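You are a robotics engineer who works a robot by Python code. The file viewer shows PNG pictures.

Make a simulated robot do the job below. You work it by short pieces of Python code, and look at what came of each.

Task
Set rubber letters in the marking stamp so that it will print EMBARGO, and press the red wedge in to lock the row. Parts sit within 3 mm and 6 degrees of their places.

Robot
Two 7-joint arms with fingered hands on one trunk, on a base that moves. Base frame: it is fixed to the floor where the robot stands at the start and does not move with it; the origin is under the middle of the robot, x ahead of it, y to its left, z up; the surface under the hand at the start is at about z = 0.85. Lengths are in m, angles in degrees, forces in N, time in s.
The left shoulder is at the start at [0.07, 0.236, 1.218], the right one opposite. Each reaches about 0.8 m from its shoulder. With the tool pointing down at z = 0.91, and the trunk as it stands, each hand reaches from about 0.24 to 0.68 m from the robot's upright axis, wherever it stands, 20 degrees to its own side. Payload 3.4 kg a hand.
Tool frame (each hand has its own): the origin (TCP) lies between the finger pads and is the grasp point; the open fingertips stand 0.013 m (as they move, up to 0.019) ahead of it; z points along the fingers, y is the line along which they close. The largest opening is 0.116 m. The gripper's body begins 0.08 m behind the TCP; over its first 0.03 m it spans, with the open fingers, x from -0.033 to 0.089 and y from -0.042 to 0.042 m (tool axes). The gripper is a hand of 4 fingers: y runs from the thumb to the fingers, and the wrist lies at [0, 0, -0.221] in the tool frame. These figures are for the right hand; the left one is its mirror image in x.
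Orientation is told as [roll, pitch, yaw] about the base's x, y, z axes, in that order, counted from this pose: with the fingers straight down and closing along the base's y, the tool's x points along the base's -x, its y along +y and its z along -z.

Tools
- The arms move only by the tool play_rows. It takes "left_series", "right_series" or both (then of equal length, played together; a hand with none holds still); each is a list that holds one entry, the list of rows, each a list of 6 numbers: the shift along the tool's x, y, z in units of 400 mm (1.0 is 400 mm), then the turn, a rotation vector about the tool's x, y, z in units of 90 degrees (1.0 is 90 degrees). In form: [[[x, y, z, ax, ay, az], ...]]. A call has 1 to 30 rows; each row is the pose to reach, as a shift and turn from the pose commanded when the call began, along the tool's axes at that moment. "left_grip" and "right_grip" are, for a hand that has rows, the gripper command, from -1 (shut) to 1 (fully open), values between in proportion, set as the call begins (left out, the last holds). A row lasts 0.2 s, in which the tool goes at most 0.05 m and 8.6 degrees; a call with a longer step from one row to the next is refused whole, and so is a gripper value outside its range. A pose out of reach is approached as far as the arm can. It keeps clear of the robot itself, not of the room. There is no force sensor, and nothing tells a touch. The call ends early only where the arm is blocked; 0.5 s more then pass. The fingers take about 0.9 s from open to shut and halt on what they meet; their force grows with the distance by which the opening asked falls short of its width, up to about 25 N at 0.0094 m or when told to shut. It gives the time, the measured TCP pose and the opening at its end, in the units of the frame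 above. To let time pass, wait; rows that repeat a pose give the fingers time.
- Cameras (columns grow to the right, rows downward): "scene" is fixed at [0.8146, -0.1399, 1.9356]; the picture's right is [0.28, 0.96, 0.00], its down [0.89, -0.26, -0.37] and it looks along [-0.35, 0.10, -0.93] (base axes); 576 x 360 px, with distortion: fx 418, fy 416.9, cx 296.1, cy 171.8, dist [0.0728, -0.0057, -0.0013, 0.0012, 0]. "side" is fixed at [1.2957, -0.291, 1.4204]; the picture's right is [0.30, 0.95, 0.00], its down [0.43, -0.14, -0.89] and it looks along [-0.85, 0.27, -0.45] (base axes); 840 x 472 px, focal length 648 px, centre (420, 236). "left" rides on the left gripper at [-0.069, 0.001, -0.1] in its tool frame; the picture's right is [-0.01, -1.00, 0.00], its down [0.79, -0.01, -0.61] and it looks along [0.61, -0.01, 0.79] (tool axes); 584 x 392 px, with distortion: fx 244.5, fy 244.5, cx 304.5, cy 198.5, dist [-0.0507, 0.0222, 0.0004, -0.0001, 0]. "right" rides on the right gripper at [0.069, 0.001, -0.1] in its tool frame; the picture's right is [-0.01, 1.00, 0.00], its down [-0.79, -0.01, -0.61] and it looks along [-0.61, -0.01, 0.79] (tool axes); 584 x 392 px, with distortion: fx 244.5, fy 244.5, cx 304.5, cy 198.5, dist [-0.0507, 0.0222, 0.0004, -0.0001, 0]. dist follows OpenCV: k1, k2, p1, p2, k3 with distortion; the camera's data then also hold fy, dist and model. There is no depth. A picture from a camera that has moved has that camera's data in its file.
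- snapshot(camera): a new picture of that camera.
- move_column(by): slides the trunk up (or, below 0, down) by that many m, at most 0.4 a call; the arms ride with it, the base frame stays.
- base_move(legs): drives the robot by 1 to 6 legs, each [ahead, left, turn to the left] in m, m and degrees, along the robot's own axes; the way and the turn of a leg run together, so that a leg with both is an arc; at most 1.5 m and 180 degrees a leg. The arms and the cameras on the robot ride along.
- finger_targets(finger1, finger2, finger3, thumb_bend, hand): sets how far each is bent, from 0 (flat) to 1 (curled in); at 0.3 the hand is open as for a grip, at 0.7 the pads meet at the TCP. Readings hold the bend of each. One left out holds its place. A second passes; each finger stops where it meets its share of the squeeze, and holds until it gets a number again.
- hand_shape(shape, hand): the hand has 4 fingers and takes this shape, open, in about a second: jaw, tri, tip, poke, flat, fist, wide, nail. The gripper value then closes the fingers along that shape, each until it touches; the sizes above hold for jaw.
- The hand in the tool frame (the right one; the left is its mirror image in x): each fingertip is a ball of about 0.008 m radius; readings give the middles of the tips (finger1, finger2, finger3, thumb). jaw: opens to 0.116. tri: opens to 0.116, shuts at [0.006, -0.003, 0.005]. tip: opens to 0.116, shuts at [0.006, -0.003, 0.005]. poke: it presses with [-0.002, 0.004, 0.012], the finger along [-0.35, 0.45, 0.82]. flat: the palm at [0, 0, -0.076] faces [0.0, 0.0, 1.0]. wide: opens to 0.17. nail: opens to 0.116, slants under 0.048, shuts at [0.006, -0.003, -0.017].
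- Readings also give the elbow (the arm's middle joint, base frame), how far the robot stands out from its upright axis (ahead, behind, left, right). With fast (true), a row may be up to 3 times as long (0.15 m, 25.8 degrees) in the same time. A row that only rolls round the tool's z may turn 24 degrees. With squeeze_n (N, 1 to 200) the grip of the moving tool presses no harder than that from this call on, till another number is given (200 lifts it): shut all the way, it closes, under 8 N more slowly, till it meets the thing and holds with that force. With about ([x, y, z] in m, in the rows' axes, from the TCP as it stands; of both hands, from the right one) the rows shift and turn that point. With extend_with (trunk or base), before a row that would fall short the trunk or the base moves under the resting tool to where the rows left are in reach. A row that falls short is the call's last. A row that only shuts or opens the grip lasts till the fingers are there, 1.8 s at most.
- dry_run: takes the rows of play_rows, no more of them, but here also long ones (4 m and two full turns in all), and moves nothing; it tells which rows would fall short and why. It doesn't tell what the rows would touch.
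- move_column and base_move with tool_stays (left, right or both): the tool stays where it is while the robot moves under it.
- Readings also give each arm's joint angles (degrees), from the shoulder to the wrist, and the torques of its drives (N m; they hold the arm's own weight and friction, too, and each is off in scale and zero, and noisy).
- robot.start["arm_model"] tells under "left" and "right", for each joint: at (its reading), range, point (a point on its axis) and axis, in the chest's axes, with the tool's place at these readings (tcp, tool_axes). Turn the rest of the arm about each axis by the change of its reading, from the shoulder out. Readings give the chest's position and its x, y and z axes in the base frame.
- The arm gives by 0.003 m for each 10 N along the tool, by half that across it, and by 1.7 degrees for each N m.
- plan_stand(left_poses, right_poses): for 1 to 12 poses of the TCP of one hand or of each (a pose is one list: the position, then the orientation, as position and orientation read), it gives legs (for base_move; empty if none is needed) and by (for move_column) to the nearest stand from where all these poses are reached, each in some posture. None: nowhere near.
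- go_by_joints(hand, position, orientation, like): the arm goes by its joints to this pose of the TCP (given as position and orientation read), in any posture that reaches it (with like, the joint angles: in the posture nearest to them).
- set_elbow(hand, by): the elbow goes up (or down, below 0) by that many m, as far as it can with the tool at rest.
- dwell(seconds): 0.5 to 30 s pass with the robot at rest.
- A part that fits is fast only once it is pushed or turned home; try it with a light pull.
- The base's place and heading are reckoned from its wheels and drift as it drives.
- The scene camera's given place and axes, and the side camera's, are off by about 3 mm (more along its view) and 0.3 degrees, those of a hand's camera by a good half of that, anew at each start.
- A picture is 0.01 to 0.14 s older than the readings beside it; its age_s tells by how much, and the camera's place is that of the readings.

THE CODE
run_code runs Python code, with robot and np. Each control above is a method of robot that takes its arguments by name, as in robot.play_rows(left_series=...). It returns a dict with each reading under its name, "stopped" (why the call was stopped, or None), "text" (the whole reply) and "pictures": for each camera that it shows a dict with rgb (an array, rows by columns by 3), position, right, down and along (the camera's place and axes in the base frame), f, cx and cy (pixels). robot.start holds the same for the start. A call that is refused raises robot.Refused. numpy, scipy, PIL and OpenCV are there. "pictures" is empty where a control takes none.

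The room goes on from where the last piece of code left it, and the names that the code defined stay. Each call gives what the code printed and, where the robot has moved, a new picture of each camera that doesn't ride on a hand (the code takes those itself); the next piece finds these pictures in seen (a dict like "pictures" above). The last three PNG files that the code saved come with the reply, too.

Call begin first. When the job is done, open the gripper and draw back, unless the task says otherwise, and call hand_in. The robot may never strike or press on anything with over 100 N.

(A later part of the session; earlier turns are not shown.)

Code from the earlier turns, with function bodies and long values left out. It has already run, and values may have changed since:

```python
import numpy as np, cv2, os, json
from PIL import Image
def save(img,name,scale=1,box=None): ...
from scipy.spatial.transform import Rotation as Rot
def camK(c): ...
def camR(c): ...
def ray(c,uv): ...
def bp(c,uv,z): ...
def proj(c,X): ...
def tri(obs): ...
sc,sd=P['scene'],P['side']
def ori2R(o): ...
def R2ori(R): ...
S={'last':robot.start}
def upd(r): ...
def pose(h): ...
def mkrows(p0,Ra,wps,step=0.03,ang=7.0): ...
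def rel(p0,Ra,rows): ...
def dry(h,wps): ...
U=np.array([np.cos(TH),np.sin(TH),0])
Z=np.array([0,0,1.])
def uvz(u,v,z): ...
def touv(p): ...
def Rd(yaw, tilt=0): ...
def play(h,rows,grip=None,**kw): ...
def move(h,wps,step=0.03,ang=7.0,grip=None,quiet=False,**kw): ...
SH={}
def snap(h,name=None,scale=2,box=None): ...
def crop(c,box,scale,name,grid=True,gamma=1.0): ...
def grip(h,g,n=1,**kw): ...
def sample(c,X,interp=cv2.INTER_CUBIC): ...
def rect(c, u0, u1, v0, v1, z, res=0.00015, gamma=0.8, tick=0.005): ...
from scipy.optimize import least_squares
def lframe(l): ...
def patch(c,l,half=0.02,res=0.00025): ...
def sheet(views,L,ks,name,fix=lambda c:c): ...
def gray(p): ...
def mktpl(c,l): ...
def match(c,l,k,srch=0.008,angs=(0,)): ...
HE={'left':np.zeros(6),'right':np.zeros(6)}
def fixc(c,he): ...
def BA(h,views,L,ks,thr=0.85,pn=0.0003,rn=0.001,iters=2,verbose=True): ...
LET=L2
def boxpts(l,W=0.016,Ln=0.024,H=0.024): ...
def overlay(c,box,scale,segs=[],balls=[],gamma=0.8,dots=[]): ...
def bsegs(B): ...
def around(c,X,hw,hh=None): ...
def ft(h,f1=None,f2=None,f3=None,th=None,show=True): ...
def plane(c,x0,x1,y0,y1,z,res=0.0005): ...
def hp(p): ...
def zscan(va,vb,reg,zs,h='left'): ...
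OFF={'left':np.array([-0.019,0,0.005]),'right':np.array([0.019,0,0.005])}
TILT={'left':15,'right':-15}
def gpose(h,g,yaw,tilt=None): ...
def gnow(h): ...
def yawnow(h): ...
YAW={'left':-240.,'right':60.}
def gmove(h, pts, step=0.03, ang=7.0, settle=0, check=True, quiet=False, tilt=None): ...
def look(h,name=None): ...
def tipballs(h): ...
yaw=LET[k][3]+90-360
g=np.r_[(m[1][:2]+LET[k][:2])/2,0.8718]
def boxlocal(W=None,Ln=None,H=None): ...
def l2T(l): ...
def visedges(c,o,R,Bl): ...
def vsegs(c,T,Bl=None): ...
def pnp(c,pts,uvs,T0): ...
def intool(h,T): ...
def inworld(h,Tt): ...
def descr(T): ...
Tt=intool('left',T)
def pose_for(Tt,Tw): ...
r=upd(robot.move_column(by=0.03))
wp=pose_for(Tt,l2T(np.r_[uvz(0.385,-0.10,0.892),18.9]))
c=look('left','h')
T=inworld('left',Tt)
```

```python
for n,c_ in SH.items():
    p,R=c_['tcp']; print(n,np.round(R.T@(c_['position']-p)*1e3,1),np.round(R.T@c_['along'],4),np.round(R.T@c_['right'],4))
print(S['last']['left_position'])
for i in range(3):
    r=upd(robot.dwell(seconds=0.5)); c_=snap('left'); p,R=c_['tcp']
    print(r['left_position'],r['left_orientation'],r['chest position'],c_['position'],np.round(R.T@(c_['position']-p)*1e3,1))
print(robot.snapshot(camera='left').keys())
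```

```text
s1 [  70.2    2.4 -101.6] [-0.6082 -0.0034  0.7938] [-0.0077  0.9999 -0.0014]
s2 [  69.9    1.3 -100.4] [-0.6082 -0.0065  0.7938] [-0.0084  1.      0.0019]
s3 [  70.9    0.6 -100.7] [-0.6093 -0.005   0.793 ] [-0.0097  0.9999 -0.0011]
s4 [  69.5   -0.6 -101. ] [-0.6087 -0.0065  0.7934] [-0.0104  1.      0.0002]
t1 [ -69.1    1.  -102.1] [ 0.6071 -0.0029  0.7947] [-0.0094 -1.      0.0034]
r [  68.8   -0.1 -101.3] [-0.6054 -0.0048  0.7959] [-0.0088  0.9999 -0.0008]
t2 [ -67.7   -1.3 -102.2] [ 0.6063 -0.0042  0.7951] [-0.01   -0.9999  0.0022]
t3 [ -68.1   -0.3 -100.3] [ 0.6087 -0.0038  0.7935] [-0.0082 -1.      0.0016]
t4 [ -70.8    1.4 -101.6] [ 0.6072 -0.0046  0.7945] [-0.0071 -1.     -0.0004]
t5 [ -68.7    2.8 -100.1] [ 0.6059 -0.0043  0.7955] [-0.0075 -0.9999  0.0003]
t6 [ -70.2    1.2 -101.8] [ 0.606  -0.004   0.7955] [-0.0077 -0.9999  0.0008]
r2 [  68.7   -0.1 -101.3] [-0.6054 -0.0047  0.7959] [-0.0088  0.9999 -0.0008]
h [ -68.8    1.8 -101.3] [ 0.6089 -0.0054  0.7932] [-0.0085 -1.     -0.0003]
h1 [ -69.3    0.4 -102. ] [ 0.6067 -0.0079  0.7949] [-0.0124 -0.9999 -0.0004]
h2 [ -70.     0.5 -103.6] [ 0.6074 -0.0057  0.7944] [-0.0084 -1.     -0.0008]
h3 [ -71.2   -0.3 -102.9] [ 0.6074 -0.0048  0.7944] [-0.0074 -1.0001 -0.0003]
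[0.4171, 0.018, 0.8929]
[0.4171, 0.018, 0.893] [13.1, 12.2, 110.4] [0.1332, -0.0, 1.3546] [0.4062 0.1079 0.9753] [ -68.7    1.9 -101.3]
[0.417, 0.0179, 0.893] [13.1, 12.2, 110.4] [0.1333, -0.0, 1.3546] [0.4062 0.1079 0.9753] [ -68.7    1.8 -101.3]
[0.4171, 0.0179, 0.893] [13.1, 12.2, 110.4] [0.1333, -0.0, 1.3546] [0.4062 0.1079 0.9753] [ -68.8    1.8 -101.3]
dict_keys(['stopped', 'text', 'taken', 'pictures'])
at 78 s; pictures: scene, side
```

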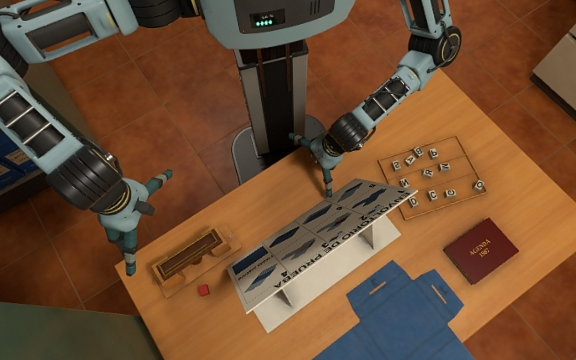

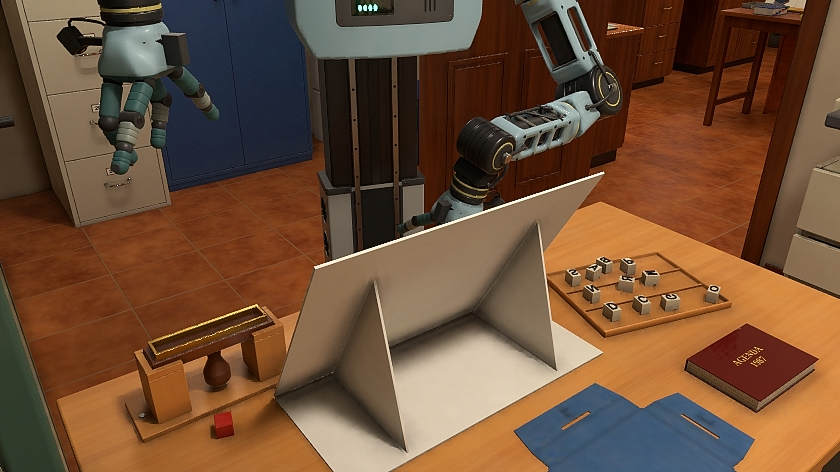

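```python
MOUNT={}
for h,sg in [('left',-1),('right',1)]:
    ps=[];Rs=[]
    for n,c_ in SH.items():
        p,R=c_['tcp']; o=R.T@(c_['position']-p)
        if np.sign(o[0])==sg: ps.append(o); Rs.append(R.T@camR(c_))
    MOUNT[h]=(np.mean(ps,0),Rot.from_matrix(np.array(Rs)).mean().as_matrix()); print(h,len(ps),MOUNT[h][0])
def fused(h,c):
    p,R=c['tcp']; mp,mR=MOUNT[h]
    R2=camR(c)@mR.T; Rm=Rot.from_matrix(np.array([R,R2])).mean().as_matrix()
    return ((p+c['position']-Rm@mp)/2,Rm)
def camat(h,c,P_):
    d=dict(c); mp,mR=MOUNT[h]; d['position']=P_[0]+P_[1]@mp; d['right'],d['down'],d['along']=(P_[1]@mR).T; d['P']=P_
    return d
CMD={h:fused(h,snap(h)) for h in ['left','right']}
LOG=[]
def play(h,rows,grip=None,**kw):
    r=None
    while rows:
        p0,Ra=CMD[h]
        ch,rows=rows[:30],rows[30:]
        a={h+'_series':[rel(p0,Ra,ch)]}
        if grip is not None: a[h+'_grip']=float(grip)
        r=upd(robot.play_rows(**a,**kw))
        CMD[h]=(ch[-1][0].copy(),ch[-1][1].copy())
        if r.get('stopped') or np.linalg.norm(pose(h)[0]-CMD[h][0])>0.008:
            print(r['text']); CMD[h]=pose(h); raise RuntimeError('stopped/short')
    p,R=pose(h); LOG.append((h,p-CMD[h][0],Rot.from_matrix(R@CMD[h][1].T).as_rotvec(degrees=True)))
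    return r
def dry(h,wps):
    p0,Ra=CMD[h]
    rows=mkrows(p0,Ra,wps,0.1,20)
    return robot.dry_run(**{h+'_series':[rel(p0,Ra,rows)]})['text']
def move(h,wps,step=0.03,ang=7.0,grip=None,quiet=False,**kw):
    p0,Ra=CMD[h]
    r=play(h,mkrows(p0,Ra,wps,step,ang),grip,**kw)
    if not quiet: print(h,'g',np.round(touv(gcmd(h))*1e3,1),'err',np.round(touv(LOG[-1][1])*1e3,1),'rot',np.round(LOG[-1][2],1),'w',r[h+'_grip_width'],'q',r[h+'_joint angles'])
    return r
def gcmd(h): return CMD[h][0]+CMD[h][1]@OFF[h]
def gmove(h,pts,step=0.03,ang=7.0,check=True,quiet=False,tilt=None):
    wps=[];g0=gcmd(h);y0=YAW[h]
    for g,y in pts:
        g=np.array(g); n=max(1,int(np.ceil(abs(y-y0)/45)))
        for i in range(1,n+1): wps.append(gpose(h,g0+(g-g0)*i/n,y0+(y-y0)*i/n,tilt))
        g0,y0=g,y
    if check:
        t=dry(h,wps)
        if not t.startswith('every'): raise RuntimeError(t)
    r=move(h,wps,step,ang,quiet=quiet); YAW[h]=y0
    return r
def shift(h,d,step=0.01,**kw): return move(h,[(CMD[h][0]+np.array(d),CMD[h][1])],step,**kw)
def look(h,name=None):
    c=snap(h); c=camat(h,c,fused(h,c)); c['cmd']=CMD[h]; c['tips']=np.array(S['last'][h+'_fingertips'])
    if name: SH2[name]=c
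    return fixc(c,HE[h])
SH2={}
def tipballs(c): return [(c['P'][0]+c['P'][1]@t,0.008) for t in c['tips']]
def intool(c,T): p,R=c['P']; return (R.T@(T[0]-p),R.T@T[1])
def inworld(P_,Tt): p,R=P_; return (p+R@Tt[0],R@Tt[1])
Tt=(Tt[0]+np.array([1.9,1.1,1.2])*1e-3,Tt[1])
c=look('left'); T=inworld(c['P'],Tt); print(descr(T))
ims=[overlay(c,(200,70,400,210),3,vsegs(c,T))]
shift('left',Z*(0.874-T[0][2]))
c=look('left'); T=inworld(c['P'],Tt); print(descr(T)); ims.append(overlay(c,(200,70,400,210),3,vsegs(c,T)))
shift('left',-Z*0.002)
c=look('left'); T=inworld(c['P'],Tt); print(descr(T)); ims.append(overlay(c,(200,70,400,210),3,vsegs(c,T)))
shift('left',-Z*0.0015)
c=look('left'); T=inworld(c['P'],Tt); print(descr(T)); ims.append(overlay(c,(200,70,400,210),3,vsegs(c,T)))
Image.fromarray(np.vstack([np.hstack(ims[:2]),np.hstack(ims[2:])])).save('a.png')
```

```text
left 10 [-0.0694  0.0007 -0.1018]
right 6 [ 0.0697  0.0006 -0.101 ]
uvz [ 384.6 -103.   890.1] yaw 18.8 tilt(about rt,up) -0.2 0.1
left g [ 398.2 -101.1  868.1] err [-1.2  1.1  2.3] rot [ 0.1 -0.1 -0.1] w 0.0224 q [17.6, 27.4, -62.1, 106.0, 43.0, -79.7, -100.9]
uvz [ 383.5 -102.5  875.8] yaw 18.6 tilt(about rt,up) -0.1 0.1
left g [ 398.2 -101.1  866.1] err [-0.   1.6  2.3] rot [ 0.1 -0.3 -0.1] w 0.0204 q [17.5, 27.4, -62.2, 105.7, 42.7, -79.3, -101.0]
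uvz [ 384.  -102.   873.7] yaw 18.6 tilt(about rt,up) 0.1 0.0
left g [ 398.2 -101.1  864.6] err [-0.3  1.6  3.3] rot [-0.1  0.  -0. ] w 0.0225 q [17.5, 27.3, -62.2, 105.4, 42.9, -79.2, -101.1]
uvz [ 384.4 -102.3  872.7] yaw 18.7 tilt(about rt,up) -0.1 0.1
at 81 s; pictures: scene, side, a.png
```

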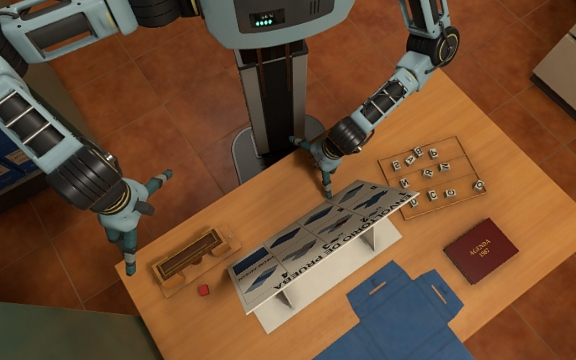

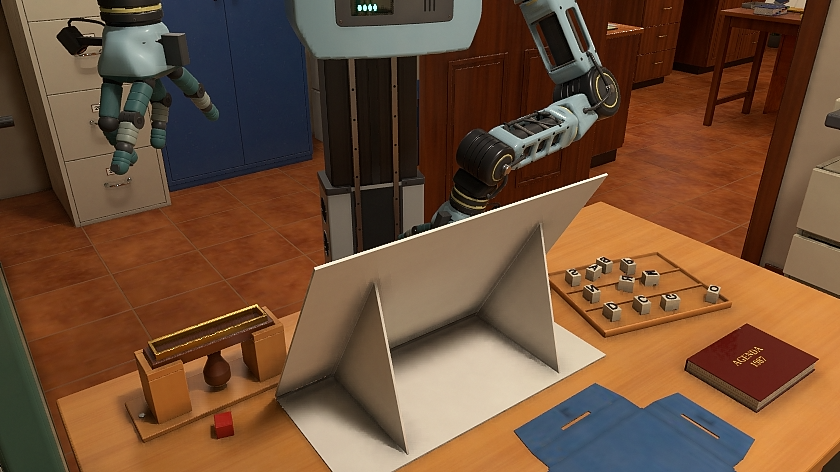

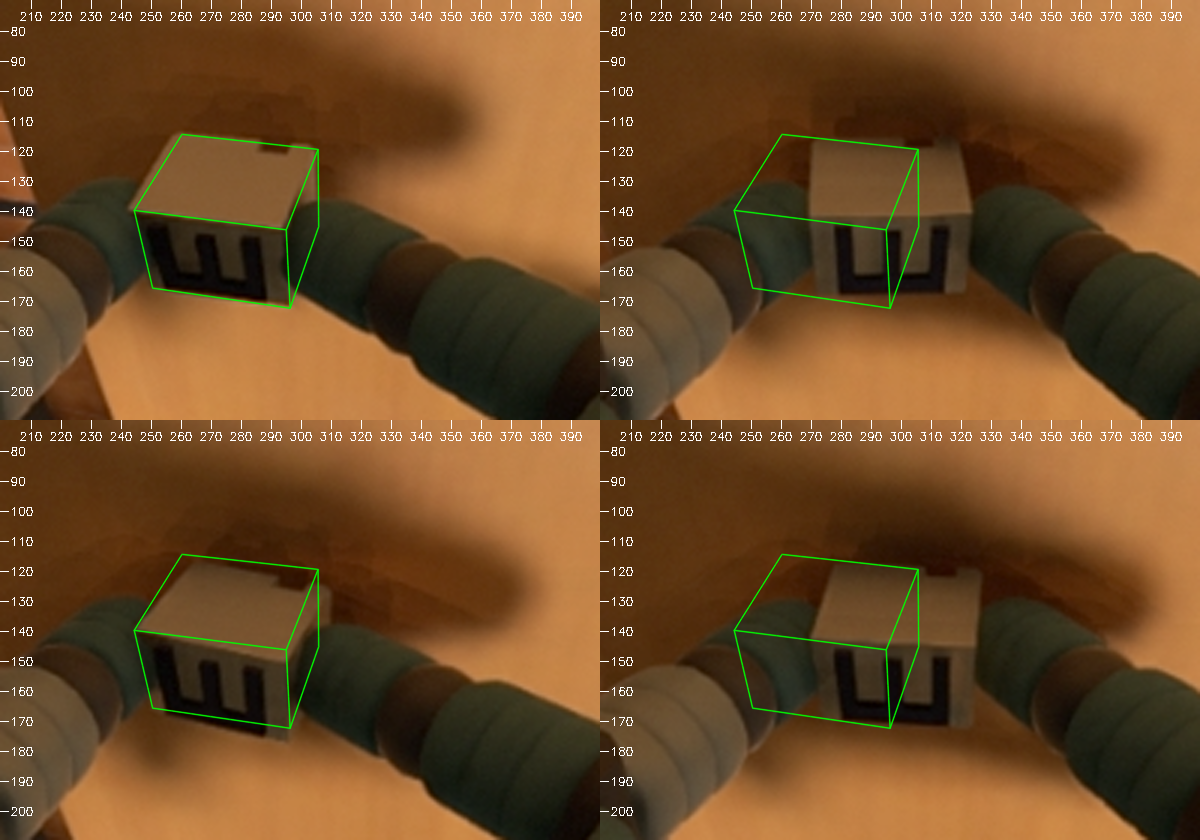

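```python
r=S['last']; print(r['left_bend'],r['left_fingertips']); 
p,R=pose('left'); print([np.round(touv(p+R@np.array(t))*1e3) for t in r['left_fingertips']])
ft('left',0.50,None,None,0.55)
c=look('left'); a=overlay(c,(200,70,400,210),3)
shift('left',Z*0.045-U*0.0)
c=look('left','e1'); b=overlay(c,(200,20,400,160),3)
Image.fromarray(np.hstack([a,b])).save('a.png')
d=cv2.absdiff(robot.snapshot(camera='side')['pictures']['side']['rgb'],sd['rgb']); save(np.clip(d*3.,0,255).astype(np.uint8),'b.png')
```

```text
[0.61, 0.0, 0.0, 0.67] [[-0.0186, 0.0184, 0.0089], [0.0191, 0.0921, -0.0116], [0.0185, -0.0924, -0.0115], [-0.0199, -0.0173, 0.0084]]
[array([ 379., -100.,  868.]), array([ 313., -131.,  912.]), array([ 493., -135.,  871.]), array([ 414., -100.,  861.])]
[0.5, 0.0, 0.01, 0.39] [[-0.0196, 0.0343, 0.0089], [0.0191, 0.0921, -0.0116], [0.019, -0.091, -0.0106], [-0.0173, -0.0402, 0.0078]] 0.0618
left g [ 398.2 -101.1  909.6] err [-0.7  1.8 -1.2] rot [ 0.1 -0.1  0. ] w 0.0695 q [19.4, 28.6, -60.7, 112.7, 45.0, -85.5, -97.3]
at 84 s; pictures: scene, side, a.png, b.png
```

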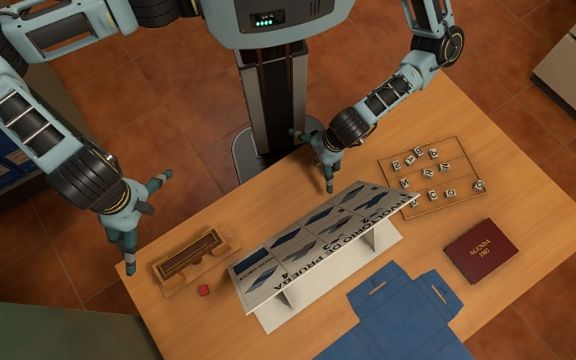

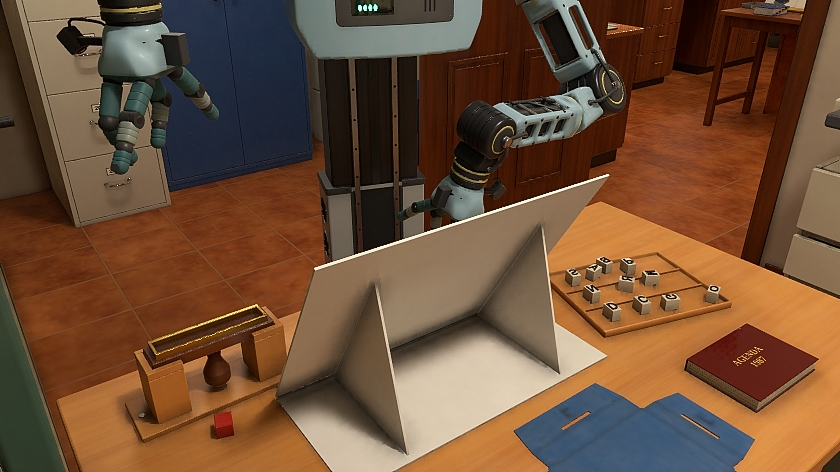

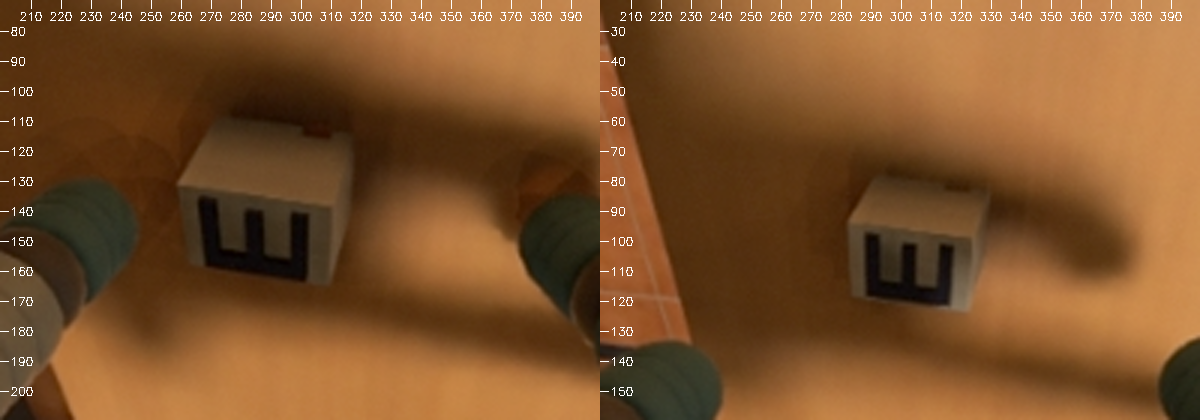

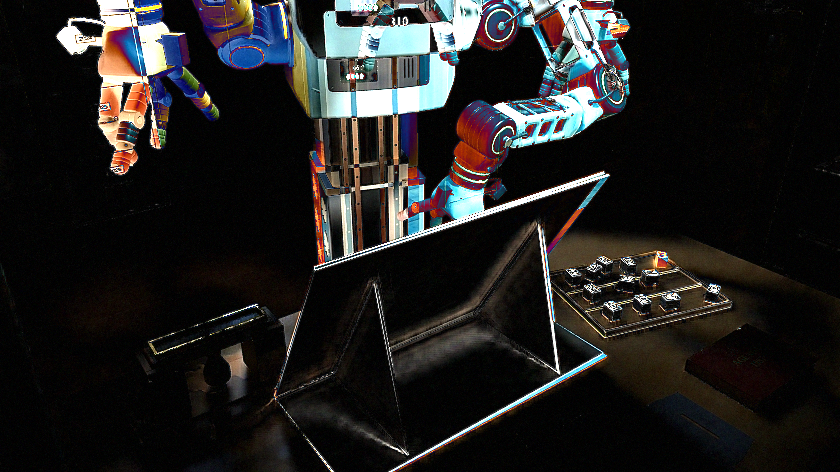

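```python
def gval(w): return w/0.058-1
grip('left',gval(0.038),n=5)
r=S['last']; print(r['left_shape'],r['left_bend'],r['left_fingertips'],r['left_grip_width'])
TILT['left']=25
STG={}
c=fixc(SH2['e1'],HE['left'])
for z in [0.872]:
    m=match(c,np.r_[uvz(0.39,-0.10,z),18.9],'E',srch=0.012,angs=np.arange(-8,8.1,1)); print(m,touv(m[1]))
STG['E']=np.r_[m[1],m[2]]
CORR=[uvz(0.50,0.2,0.92),uvz(0.43,0.07,0.915),uvz(0.40,-0.02,0.915)]
k='M'; yaw=LET[k][3]+90-360
gmove('left',[(uvz(0.395,-0.10,0.915),-251.1)]+[(p,-251.1) for p in CORR[::-1]]+[(np.r_[LET[k][:2],0.92],yaw),(np.r_[LET[k][:2],0.90],yaw)])
c=look('left','m0')
for kk in 'MRGPB':
    m=match(c,LET[kk],kk,angs=np.arange(-4,4.1,0.5)); print(kk,m[0],(m[1]-LET[kk][:3])*1e3,m[2]-LET[kk][3])
Image.fromarray(overlay(c,(130,20,480,260),3,vsegs(c,l2T(LET[k])),tipballs(c))).save('a.png')
```

```text
jaw [0.57, 0.57, 0.57, 0.57] [[-0.0193, 0.0264, 0.0047], [0.0186, 0.0265, 0.0051], [0.0197, -0.0268, 0.0046], [-0.0195, -0.0272, 0.0049]] 0.0372
(np.float32(0.7735769), array([0.3994, 0.0303, 0.872 ]), np.float64(16.9)) [ 0.3877 -0.1007  0.872 ]
left g [604.6 173.  900. ] err [ 2.   2.7 -0.1] rot [0.2 0.1 0.2] w 0.0372 q [5.9, 80.9, -48.3, 113.7, 41.5, -35.8, -49.8]
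M 0.8406312 [ 2.6023 -0.2261  0.    ] 0.0
R 0.6201388 [ 2.4044 -0.3606  0.    ] -0.5
G 0.89343023 [ 2.8898 -0.7044  0.    ] 1.0
P 0.70834595 [ 2.8371 -0.1466  0.    ] -0.9999999999999999
B 0.5191954 [ 2.5832 -0.057   0.    ] 1.0
at 93 s; pictures: scene, side, a.png
```

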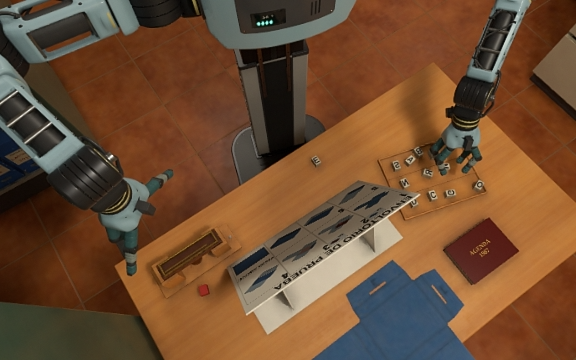

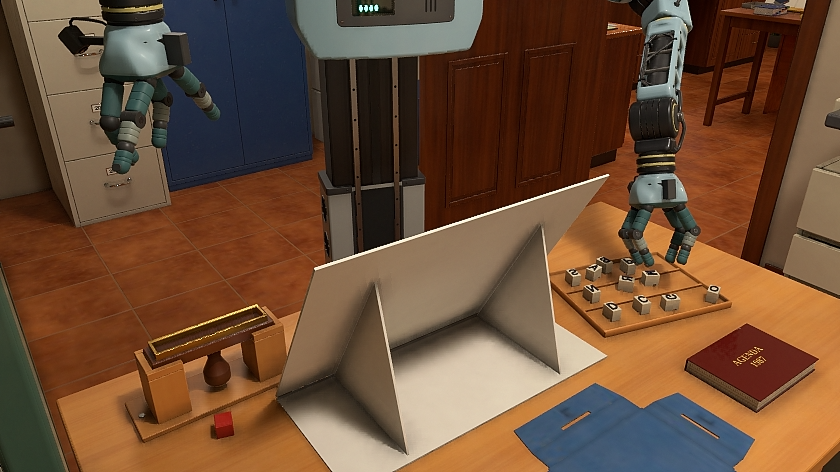

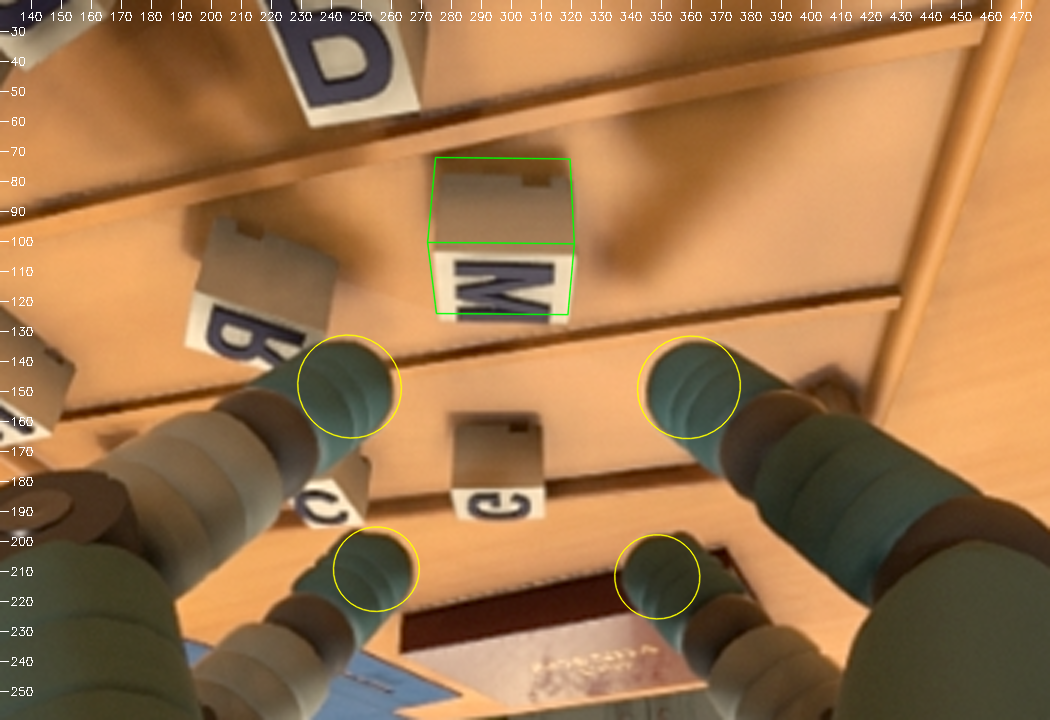

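```python
for kk in LET: LET[kk][:2]+=[0.0026,-0.0003]
LET['S']=np.r_[0.4745,0.2330,0.8773,5.]
del LET['E']
def boxdist(X,T,half=(0.008,0.012,0.011)):
    Y=(np.atleast_2d(X)-T[0])@T[1]+[0,0,half[2]]
    return np.linalg.norm(np.maximum(np.abs(Y)-half,0),axis=1)
def fingerpts(P_,w):
    out=[]
    for x in(-0.019,0.019):
        for s in(-1,1):
            for t in np.linspace(0,0.03,7): out.append([x,s*(w/2+0.008+t*0.7),0.005-t*0.7])
    return P_[0]+np.array(out)@P_[1].T
def clear(h,g,yaw,w,others,tilt=None):
    X=fingerpts(gpose(h,g,yaw,tilt),w)
    return sorted([(round(float(boxdist(X,l2T(l)).min()-0.008)*1e3,1),kk) for kk,l in others.items()])[:2]
for kk in 'MBARGO':
    print(kk,clear('left',LET[kk][:3]-Z*0.0055,LET[kk][3]+90,0.033,{a:b for a,b in LET.items() if a!=kk}))
def gP(h,c): return c['P'][0]+c['P'][1]@OFF[h]
def bias(h,n=4): return np.mean([e[1] for e in LOG if e[0]==h][-n:],0)
def pick(h,k,l,yaw,depth=0.0055,wopen=0.033,sq=0.005,wid=0.024):
    grip(h,gval(wopen),n=3)
    c=look(h); m=match(c,l,k,angs=np.arange(-3,3.1,0.5)); d=m[1]-gP(h,c)
    bz=(bias(h,3)[2]+(c['P'][0]-CMD[h][0])[2])/2
    g=gcmd(h)+d; g[2]=l[2]-depth-bz
    yaw=yaw+(m[2]-l[3])*0.7
    print('hover',round(float(m[0]),2),np.round((m[1]-l[:3])*1e3,1),m[2]-l[3],'bz',round(bz*1e3,1))
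    gmove(h,[(np.r_[g[:2],gcmd(h)[2]-0.003],yaw),(g,yaw)],step=0.01,check=False)
    c=look(h); m=match(c,l,k,angs=np.arange(-3,3.1,0.5)); d=m[1]-gP(h,c); ty=c['P'][1][:,1]
    print('down',round(float(m[0]),2),'d',np.round(d*1e3,1),'lateral',round(d@ty*1e3,1))
    a=overlay(c,(230,90,380,210),4,vsegs(c,l2T(np.r_[m[1],m[2]])),tipballs(c))
    if abs(d@ty)>0.0005: shift(h,ty*(d@ty),quiet=True)
    r=grip(h,gval(wid-sq),n=4); print(r[h+'_bend'],r[h+'_fingertips'],r[h+'_grip_width'])
    c=look(h); b=overlay(c,(230,90,380,210),4)
    shift(h,Z*0.04,step=0.012)
    c=look(h,'held'); d_=overlay(c,(230,90,380,210),4,balls=tipballs(c))
    return np.hstack([a,b,d_])
Image.fromarray(pick('left','M',LET['M'],yaw)).save('a.png')
```

```text
M [(5.7, 'R'), (18.7, 'P')]
B [(2.6, 'P'), (8.2, 'R')]
A [(-8.0, 'B'), (-2.8, 'S')]
R [(2.6, 'M'), (7.4, 'B')]
G [(-1.7, 'C'), (16.8, 'O')]
O [(26.6, 'G'), (74.1, 'C')]
hover 0.83 [-0.1  0.1  0. ] 0.0 bz 0.7
left g [605.1 170.3 871.1] err [0.7 2.6 3. ] rot [0.1 0.1 0.1] w 0.0321 q [5.4, 75.9, -49.4, 109.0, 38.4, -34.9, -50.5]
down 0.79 d [ 2.9 -0.5  3.6] lateral -0.0
[0.62, 0.66, 0.65, 0.63] [[-0.0185, 0.0187, 0.0055], [0.0192, 0.0139, 0.0037], [0.0182, -0.0146, 0.0039], [-0.0181, -0.0168, 0.0048]] 0.0184
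left g [605.1 170.3 911.1] err [-0.6  2.9  0.6] rot [0.2 0.1 0.2] w 0.0188 q [6.3, 82.3, -47.7, 115.7, 42.2, -36.9, -49.1]
at 99 s; pictures: scene, side, a.png
```

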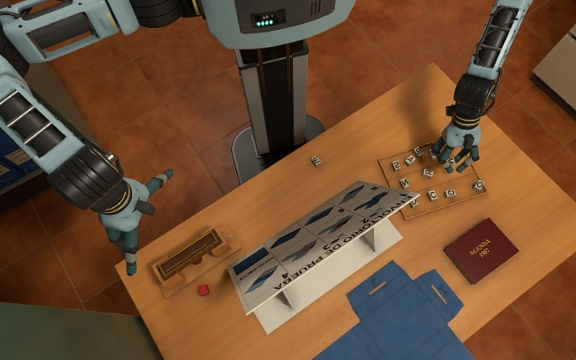

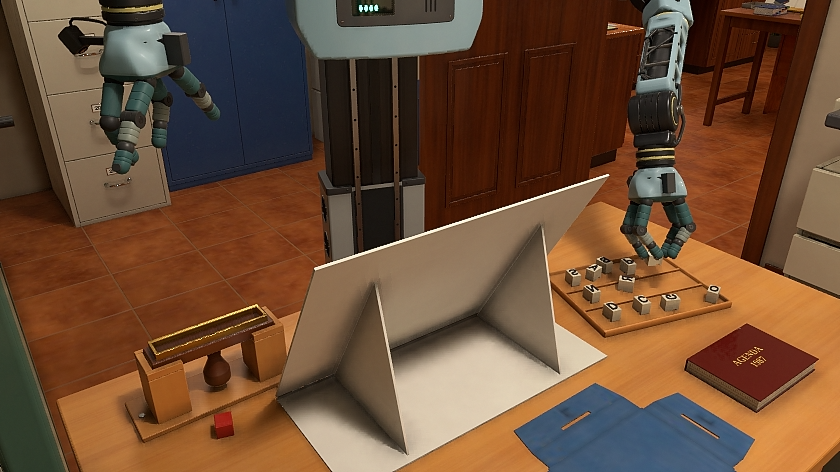

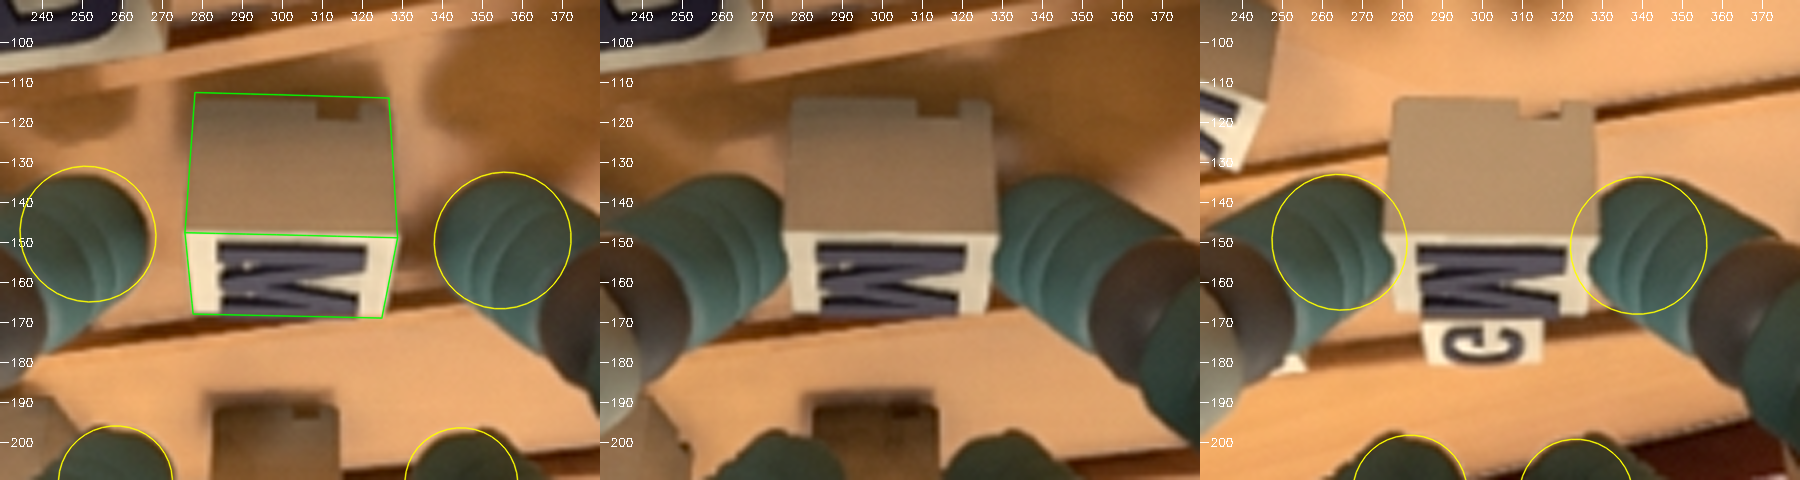

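```python
def edgeobs(c,segs,rng=2.5,sp=1.5,trim=2.0,mask=None,thr=3.0):
    img=c['rgb'].astype(np.float32); out=[]
    ss=np.arange(-rng-1,rng+1.01,0.25)
    for si,(a,b) in enumerate(segs):
        pa,pb=proj(c,[a,b]); Lp=np.linalg.norm(pb-pa)
        if Lp<2*trim+1: continue
        ts=np.linspace(trim/Lp,1-trim/Lp,max(2,int((Lp-2*trim)/sp)))
        X=a+np.outer(ts,b-a); p=proj(c,X); d=proj(c,X+(b-a)*1e-3)-p; d/=np.linalg.norm(d,axis=1)[:,None]; n=np.c_[-d[:,1],d[:,0]]
        for t,pp,dd,nn in zip(ts,p,d,n):
            if not(4<pp[0]<img.shape[1]-5 and 4<pp[1]<img.shape[0]-5): continue
            Q=pp+ss[:,None,None]*nn+np.array([-0.7,0,0.7])[None,:,None]*dd
            pr=cv2.remap(img,Q[...,0].astype(np.float32),Q[...,1].astype(np.float32),cv2.INTER_CUBIC).mean(1)
            if mask is not None and mask(pr,pp): continue
            gm=np.linalg.norm(pr[4:]-pr[:-4],axis=1); s2=ss[2:-2]
            w=gm*np.exp(-0.5*(s2/(rng*0.8))**2)
            pk=[i for i in range(1,len(gm)-1) if gm[i]>=gm[i-1] and gm[i]>gm[i+1] and gm[i]>thr]
            if not pk: continue
            i=max(pk,key=lambda i:w[i])
            lo,hi=max(0,i-3),min(len(gm),i+4); ww=np.maximum(gm[lo:hi]-0.6*gm[i],0); s=(s2[lo:hi]@ww)/ww.sum()
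            out.append((si,t,pp+s*nn,nn,gm[i]))
    return out
def fingermask(pr,pp): return bool(((pr[:,1]>pr[:,0]*1.0)&(pr[:,1]>pr[:,2]*0.95)).any())
def fitbox(c,T,Bl=None,prior=(0.01,0.3),rngs=(3,2,1.2),dims=False,verbose=True,trim=2.0):
    Bl=boxlocal() if Bl is None else Bl; T0=T
    x=np.zeros(8)
    pp=np.broadcast_to(prior[0],3); pr=np.broadcast_to(prior[1],3)
    def mk(x): return (T0[0]+T0[1]@x[:3],T0[1]@Rot.from_rotvec(x[3:6]).as_matrix()),Bl*[1+x[6],1,1+x[7]]
    for rng in rngs:
        T,B_=mk(x); E=visedges(c,T[0],T[1],B_); B=T[0]+B_@T[1].T
        ob=edgeobs(c,[(B[a],B[b]) for a,b in E],rng,mask=fingermask,trim=trim)
        ia=np.array([E[o[0]][0] for o in ob]); ib=np.array([E[o[0]][1] for o in ob]); t=np.array([o[1] for o in ob])[:,None]
        uv=np.array([o[2] for o in ob]); n=np.array([o[3] for o in ob]); w=np.minimum(1,np.array([o[4] for o in ob])/15)
        def f(x):
            T,B_=mk(x); B=T[0]+B_@T[1].T
            return np.r_[((proj(c,B[ia]*(1-t)+B[ib]*t)-uv)*n).sum(1)*w/0.25,x[:3]/pp,x[3:6]/pr,x[6:]/(0.1 if dims else 1e-4)]
        so=least_squares(f,x,x_scale=[1e-3]*3+[0.02]*5,loss='soft_l1'); x=so.x
    T,B_=mk(x)
    if verbose: print('n',len(ob),'med res px %.2f'%(np.median(np.abs(so.fun[:len(ob)]))*0.25),'dims',np.round(np.ptp(B_,axis=0)*1e3,2) if dims else '')
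    return T,B_
def relg(h,c,T):
    d=T[0]-gP(h,c); R=Rd(yawnow(h)); return np.round(np.array([d@R[:,0],d@R[:,1],d[2]])*1e3,1)
c=fixc(SH2['held'],HE['left'])
l=np.r_[gP('left',c)+Z*0.004,LET['M'][3]]
m=match(c,l,'M',angs=np.arange(-3,3.1,0.5)); T=l2T(np.r_[m[1],m[2]])
for dims in (False,True):
    T2,B_=fitbox(c,T,dims=dims); print(descr(T2),relg('left',c,T2))
Image.fromarray(overlay(c,(250,95,360,185),9,vsegs(c,T2,B_))).save('a.png')
```

```text
n 130 med res px 0.31 dims 
uvz [607.2 171.1 916.8] yaw 80.2 tilt(about rt,up) 0.8 2.4 [ 2.5 -0.2  5. ]
n 130 med res px 0.14 dims [18.66 24.   19.93]
uvz [607.9 170.7 916.2] yaw 79.9 tilt(about rt,up) 0.9 8.0 [ 3.3 -0.2  4.4]
at 99 s; pictures: a.png
```

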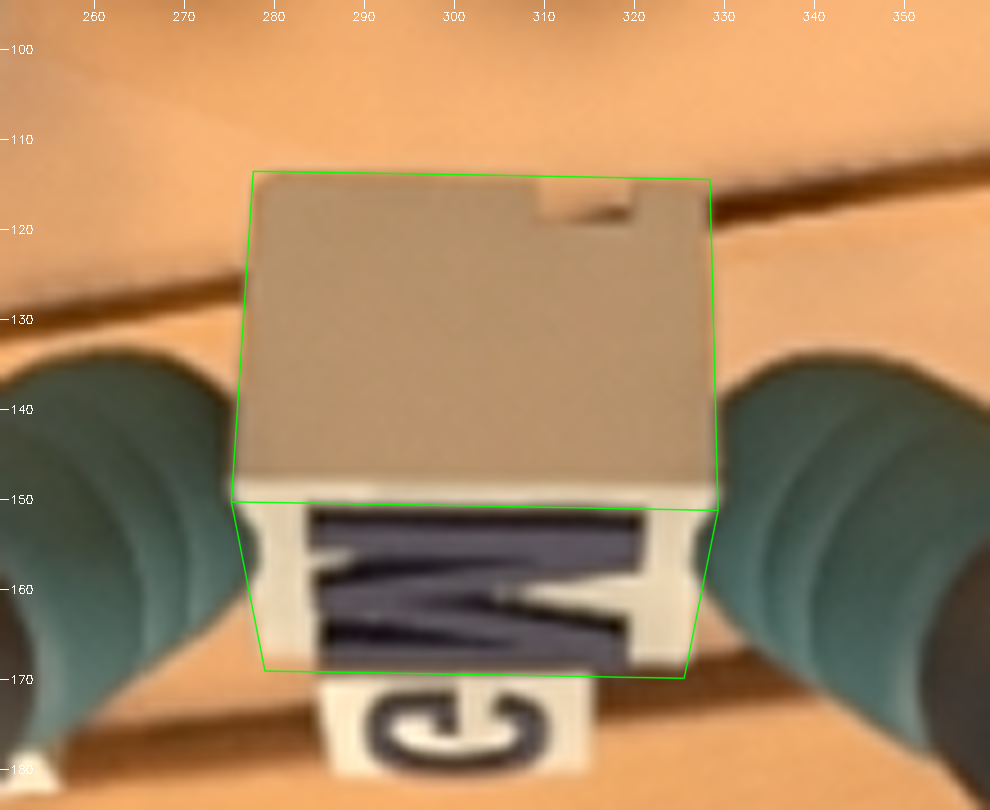

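```python
def carry(yaw,v):
    g=gcmd('left')
    gmove('left',[(np.r_[g[:2],0.92],yaw)]+[(p,-251.1) for p in CORR]+[(uvz(0.39,v,0.915),-251.1)],quiet=True)
    gmove('left',[(uvz(0.39,v,0.88),-251.1)],step=0.015)
def heldshift(c0,c1,box=(282,118,322,166)):
    a=gray(c0['rgb'])[box[1]+26:box[3],box[0]-4:box[2]+4]; b=gray(c1['rgb'])[box[1]+20:box[3]+6,box[0]-10:box[2]+10]
    a=cv2.resize(a,None,fx=8,fy=8,interpolation=cv2.INTER_CUBIC); b=cv2.resize(b,None,fx=8,fy=8,interpolation=cv2.INTER_CUBIC)
    m=cv2.matchTemplate(b,a,cv2.TM_CCOEFF_NORMED); iy,ix=np.unravel_index(m.argmax(),m.shape)
    return (ix/8-6,iy/8-6,round(float(m.max()),2))
carry(yaw,-0.135)
c0=look('left','m1'); print(heldshift(SH2['held'],c0))
ims=[]
for z in [0.870,0.8675,0.866,0.8645]:
    gmove('left',[(uvz(0.39,-0.135,z),-251.1)],step=0.005,check=False)
    c=look('left'); s=heldshift(c0,c); print(z,s,(c['P'][0]-CMD['left'][0])*1e3); ims.append(overlay(c,(240,60,370,200),3))
    if abs(s[1])>0.3: break
Image.fromarray(np.hstack(ims)).save('a.png')
```

```text
left g [ 390. -135.  880.] err [ 1.3  0.9 -0.5] rot [-0.1 -0.1 -0.1] w 0.0191 q [9.5, 29.7, -63.6, 115.3, 23.5, -66.9, -95.4]
(np.float64(-0.5), np.float64(-1.125), 0.77)
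left g [ 390. -135.  870.] err [-1.1  1.5  1.3] rot [-0.1 -0.1 -0.1] w 0.0191 q [9.1, 29.5, -64.0, 113.6, 23.1, -65.2, -95.7]
0.87 (np.float64(0.0), np.float64(0.0), 1.0) [-0.7433  0.3018  0.4404]
left g [ 390.  -135.   867.5] err [ 0.9  2.  -0.6] rot [-0.1 -0.1 -0.1] w 0.0191 q [9.1, 29.5, -64.1, 113.2, 23.1, -64.7, -95.8]
0.8675 (np.float64(-0.375), np.float64(0.25), 0.98) [ 0.3207  0.4435 -0.2883]
left g [ 390. -135.  866.] err [1.1 2.5 1.1] rot [-0.1 -0.1 -0.1] w 0.0186 q [9.1, 29.3, -64.2, 112.8, 22.9, -64.5, -95.8]
0.866 (np.float64(-0.125), np.float64(1.125), 0.96) [-0.5748  1.2318  0.2829]
at 108 s; pictures: scene, side, a.png
```

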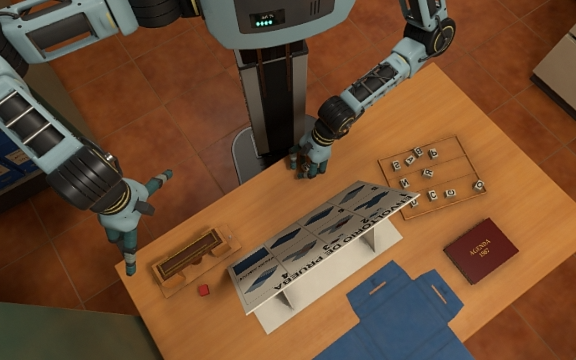

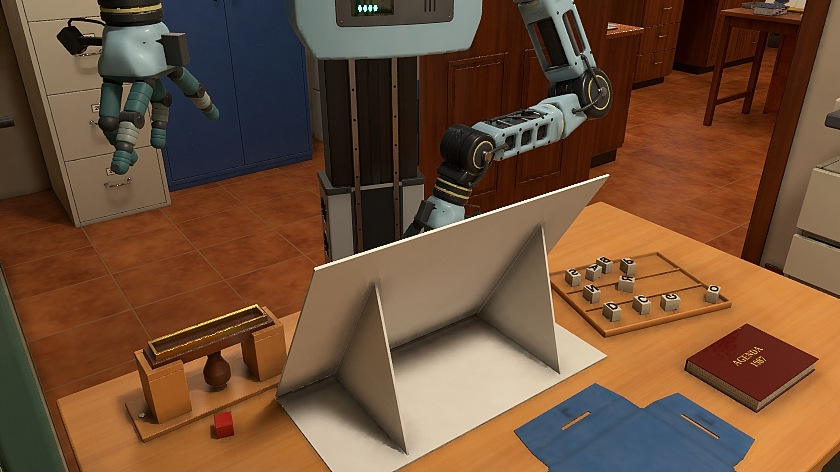

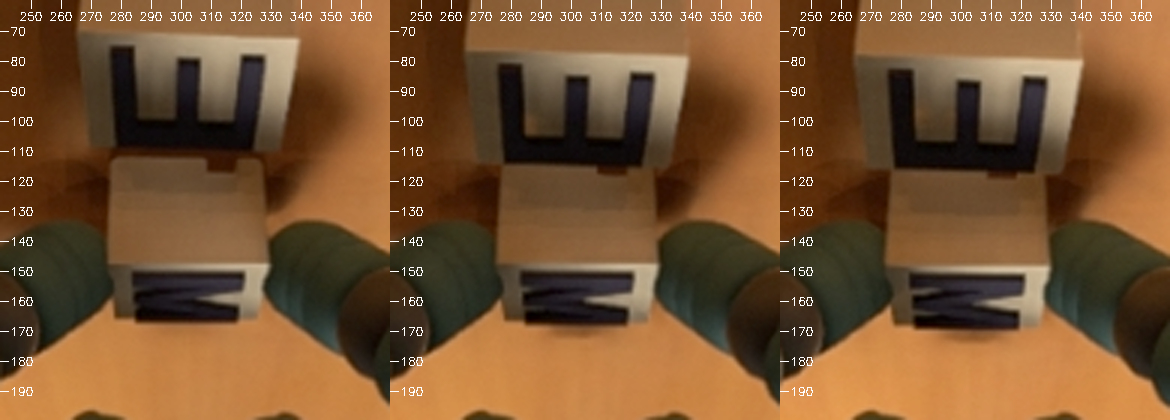

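```python
def release(h,w=0.036,up=0.045):
    grip(h,gval(w),n=3); shift(h,Z*up,step=0.012,quiet=True)
gmove('left',[(uvz(0.39,-0.135,0.867),-251.1)],check=False,quiet=True)
release('left')
c=look('left','m2')
for kk,v in [('E',-0.1),('M',-0.135)]:
    m=match(c,np.r_[uvz(0.39,v,0.873),18.9],kk,angs=np.arange(-5,5.1,0.5)); print(kk,m[0],touv(m[1]),m[2]); STG[kk]=np.r_[m[1],m[2]]
a=overlay(c,(150,0,450,260),3)
# finger outline in its own plane
cc=fixc(camat('right',SH['r'],(np.zeros(3),np.eye(3))),HE['right'])
ys=np.arange(-0.08,0.08,0.0002); zs=np.arange(-0.06,0.03,0.0002)
X=np.stack(np.broadcast_arrays(0.019,ys[None,:],zs[:,None]),-1)
im=np.ascontiguousarray(sample(cc,X))
for y in np.arange(-0.08,0.08,0.01): cv2.line(im,(int((y+0.08)/0.0002),0),(int((y+0.08)/0.0002),450),(120,120,120),1)
for z in np.arange(-0.06,0.03,0.01): cv2.line(im,(0,int((z+0.06)/0.0002)),(800,int((z+0.06)/0.0002)),(120,120,120),1)
for s in(-1,1): cv2.circle(im,(int((s*0.025+0.08)/0.0002),325),40,(255,255,0),1)
Image.fromarray(im).save('b.png'); Image.fromarray(a).save('a.png')
c5=fixc(SH['t5'],HE['left'])
l=np.r_[0.472,0.233,0.8773,5.]
Image.fromarray(np.hstack([patch(fixc(SH[v],HE['left']),l,0.04,0.0002) for v in ['t3','t5']])).save('c.png')
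```

```text
E 0.76321864 [ 0.3882 -0.0992  0.873 ] 18.4
M 0.69659007 [ 0.3918 -0.1333  0.873 ] 18.4
at 111 s; pictures: scene, side, b.png, a.png, c.png
```

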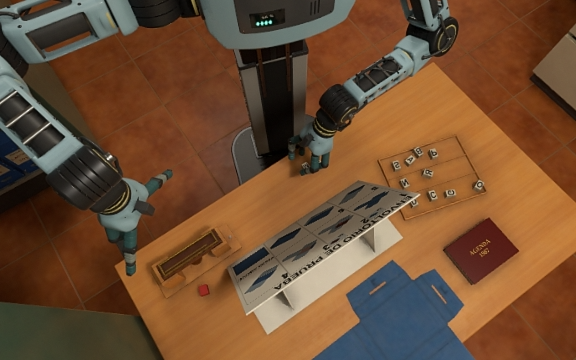

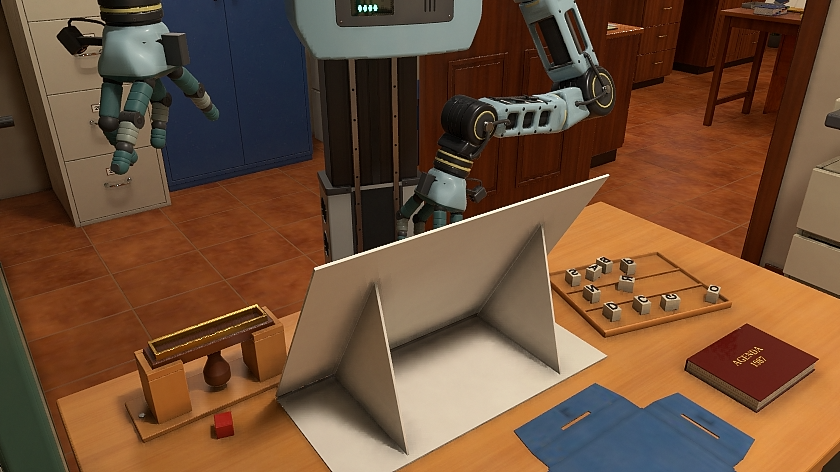

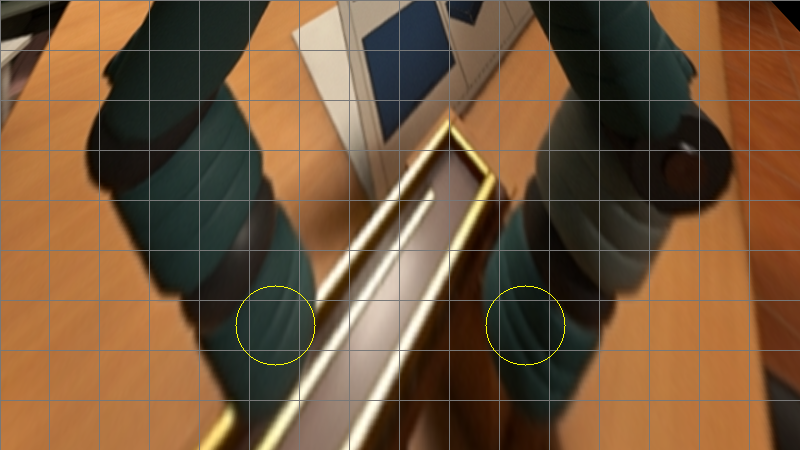

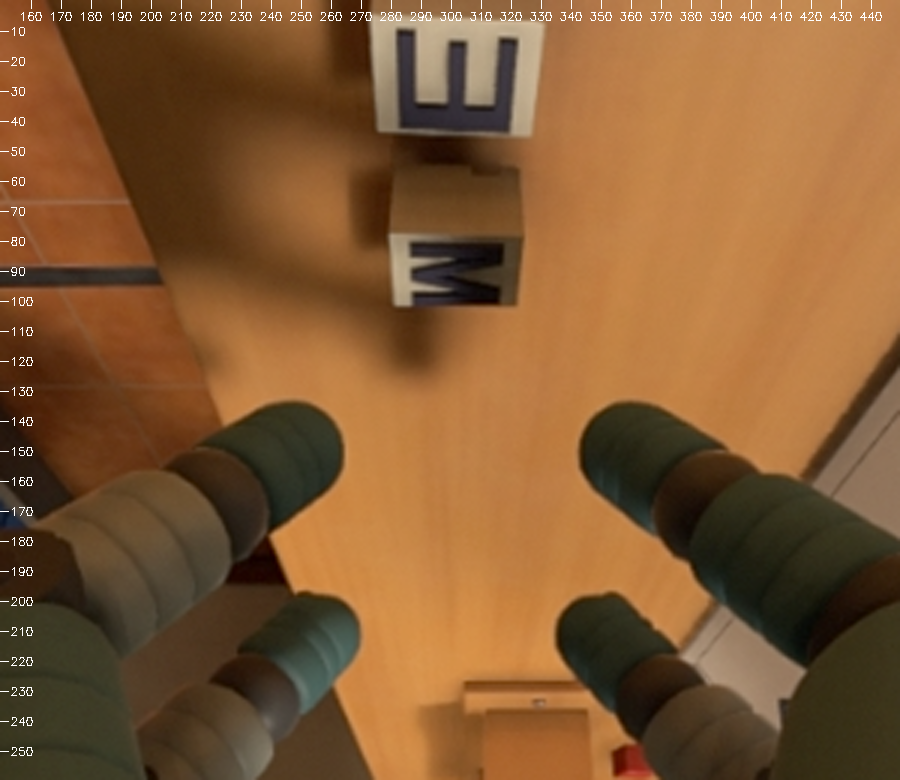

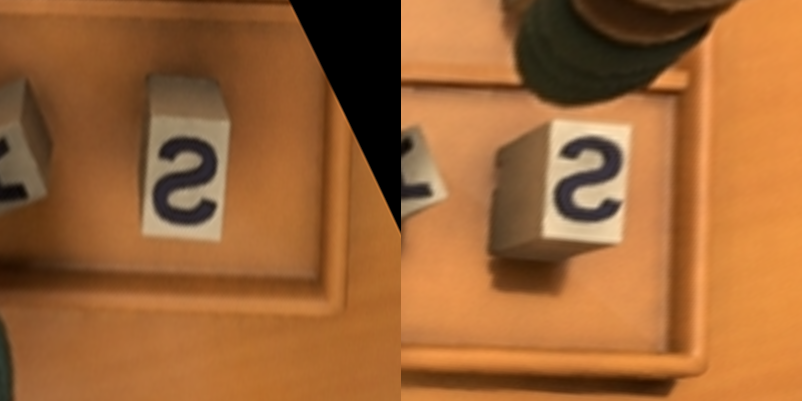

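```python
LET['S']=np.r_[0.4786,0.2357,0.8773,0.]
LET.pop('M',None)
def fetch(k,w=0.031,depth=0.0058):
    yaw=LET[k][3]+90
    while yaw>0: yaw-=360
    g=gcmd('left')
    gmove('left',[(np.r_[g[:2],0.915],-251.1)]+[(p,-251.1) for p in CORR[::-1]]+[(np.r_[LET[k][:2],0.92],yaw),(np.r_[LET[k][:2],0.897],yaw)],quiet=True)
    im=pick('left',k,LET[k],yaw,depth=depth,wopen=w)
    return im,YAW['left']
def putdown(k,yaw,v):
    carry(yaw,v)
    c0=look('left')
    for z in [0.869,0.8675,0.8663,0.865,0.8637]:
        gmove('left',[(uvz(0.39,v,z),-251.1)],step=0.006,check=False,quiet=True)
        c=look('left'); s=heldshift(c0,c); print(z,s)
        if abs(s[1])>0.2: break
    release('left')
    c=look('left')
    m=match(c,np.r_[uvz(0.39,v,0.873),18.9],k,angs=np.arange(-5,5.1,0.5)); print(k,m[0],touv(m[1]),m[2]); STG[k]=np.r_[m[1],m[2]]
    LET.pop(k,None)
    return overlay(c,(230,0,380,120),4)
im,yaw=fetch('B')
Image.fromarray(im).save('a.png')
```

```text
hover 0.72 [ 0.4 -2.6  0. ] -2.0 bz 0.2
left g [532.4 139.  871.3] err [0.2 2.1 1.9] rot [ 0.1 -0.3 -0. ] w 0.031 q [23.0, 53.6, -62.9, 108.5, 35.6, -96.4, 67.3]
down 0.78 d [-0.2  1.3  4.5] lateral 0.1
[0.63, 0.67, 0.66, 0.63] [[-0.019, 0.0184, 0.0051], [0.019, 0.0127, 0.0029], [0.019, -0.015, 0.0025], [-0.0196, -0.0187, 0.0052]] 0.0195
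left g [532.4 139.  911.3] err [-0.8  0.8 -0.2] rot [-0.1 -0.2  0.2] w 0.0212 q [24.2, 56.8, -60.2, 115.4, 38.9, -101.4, 67.9]
at 127 s; pictures: scene, side, a.png
```

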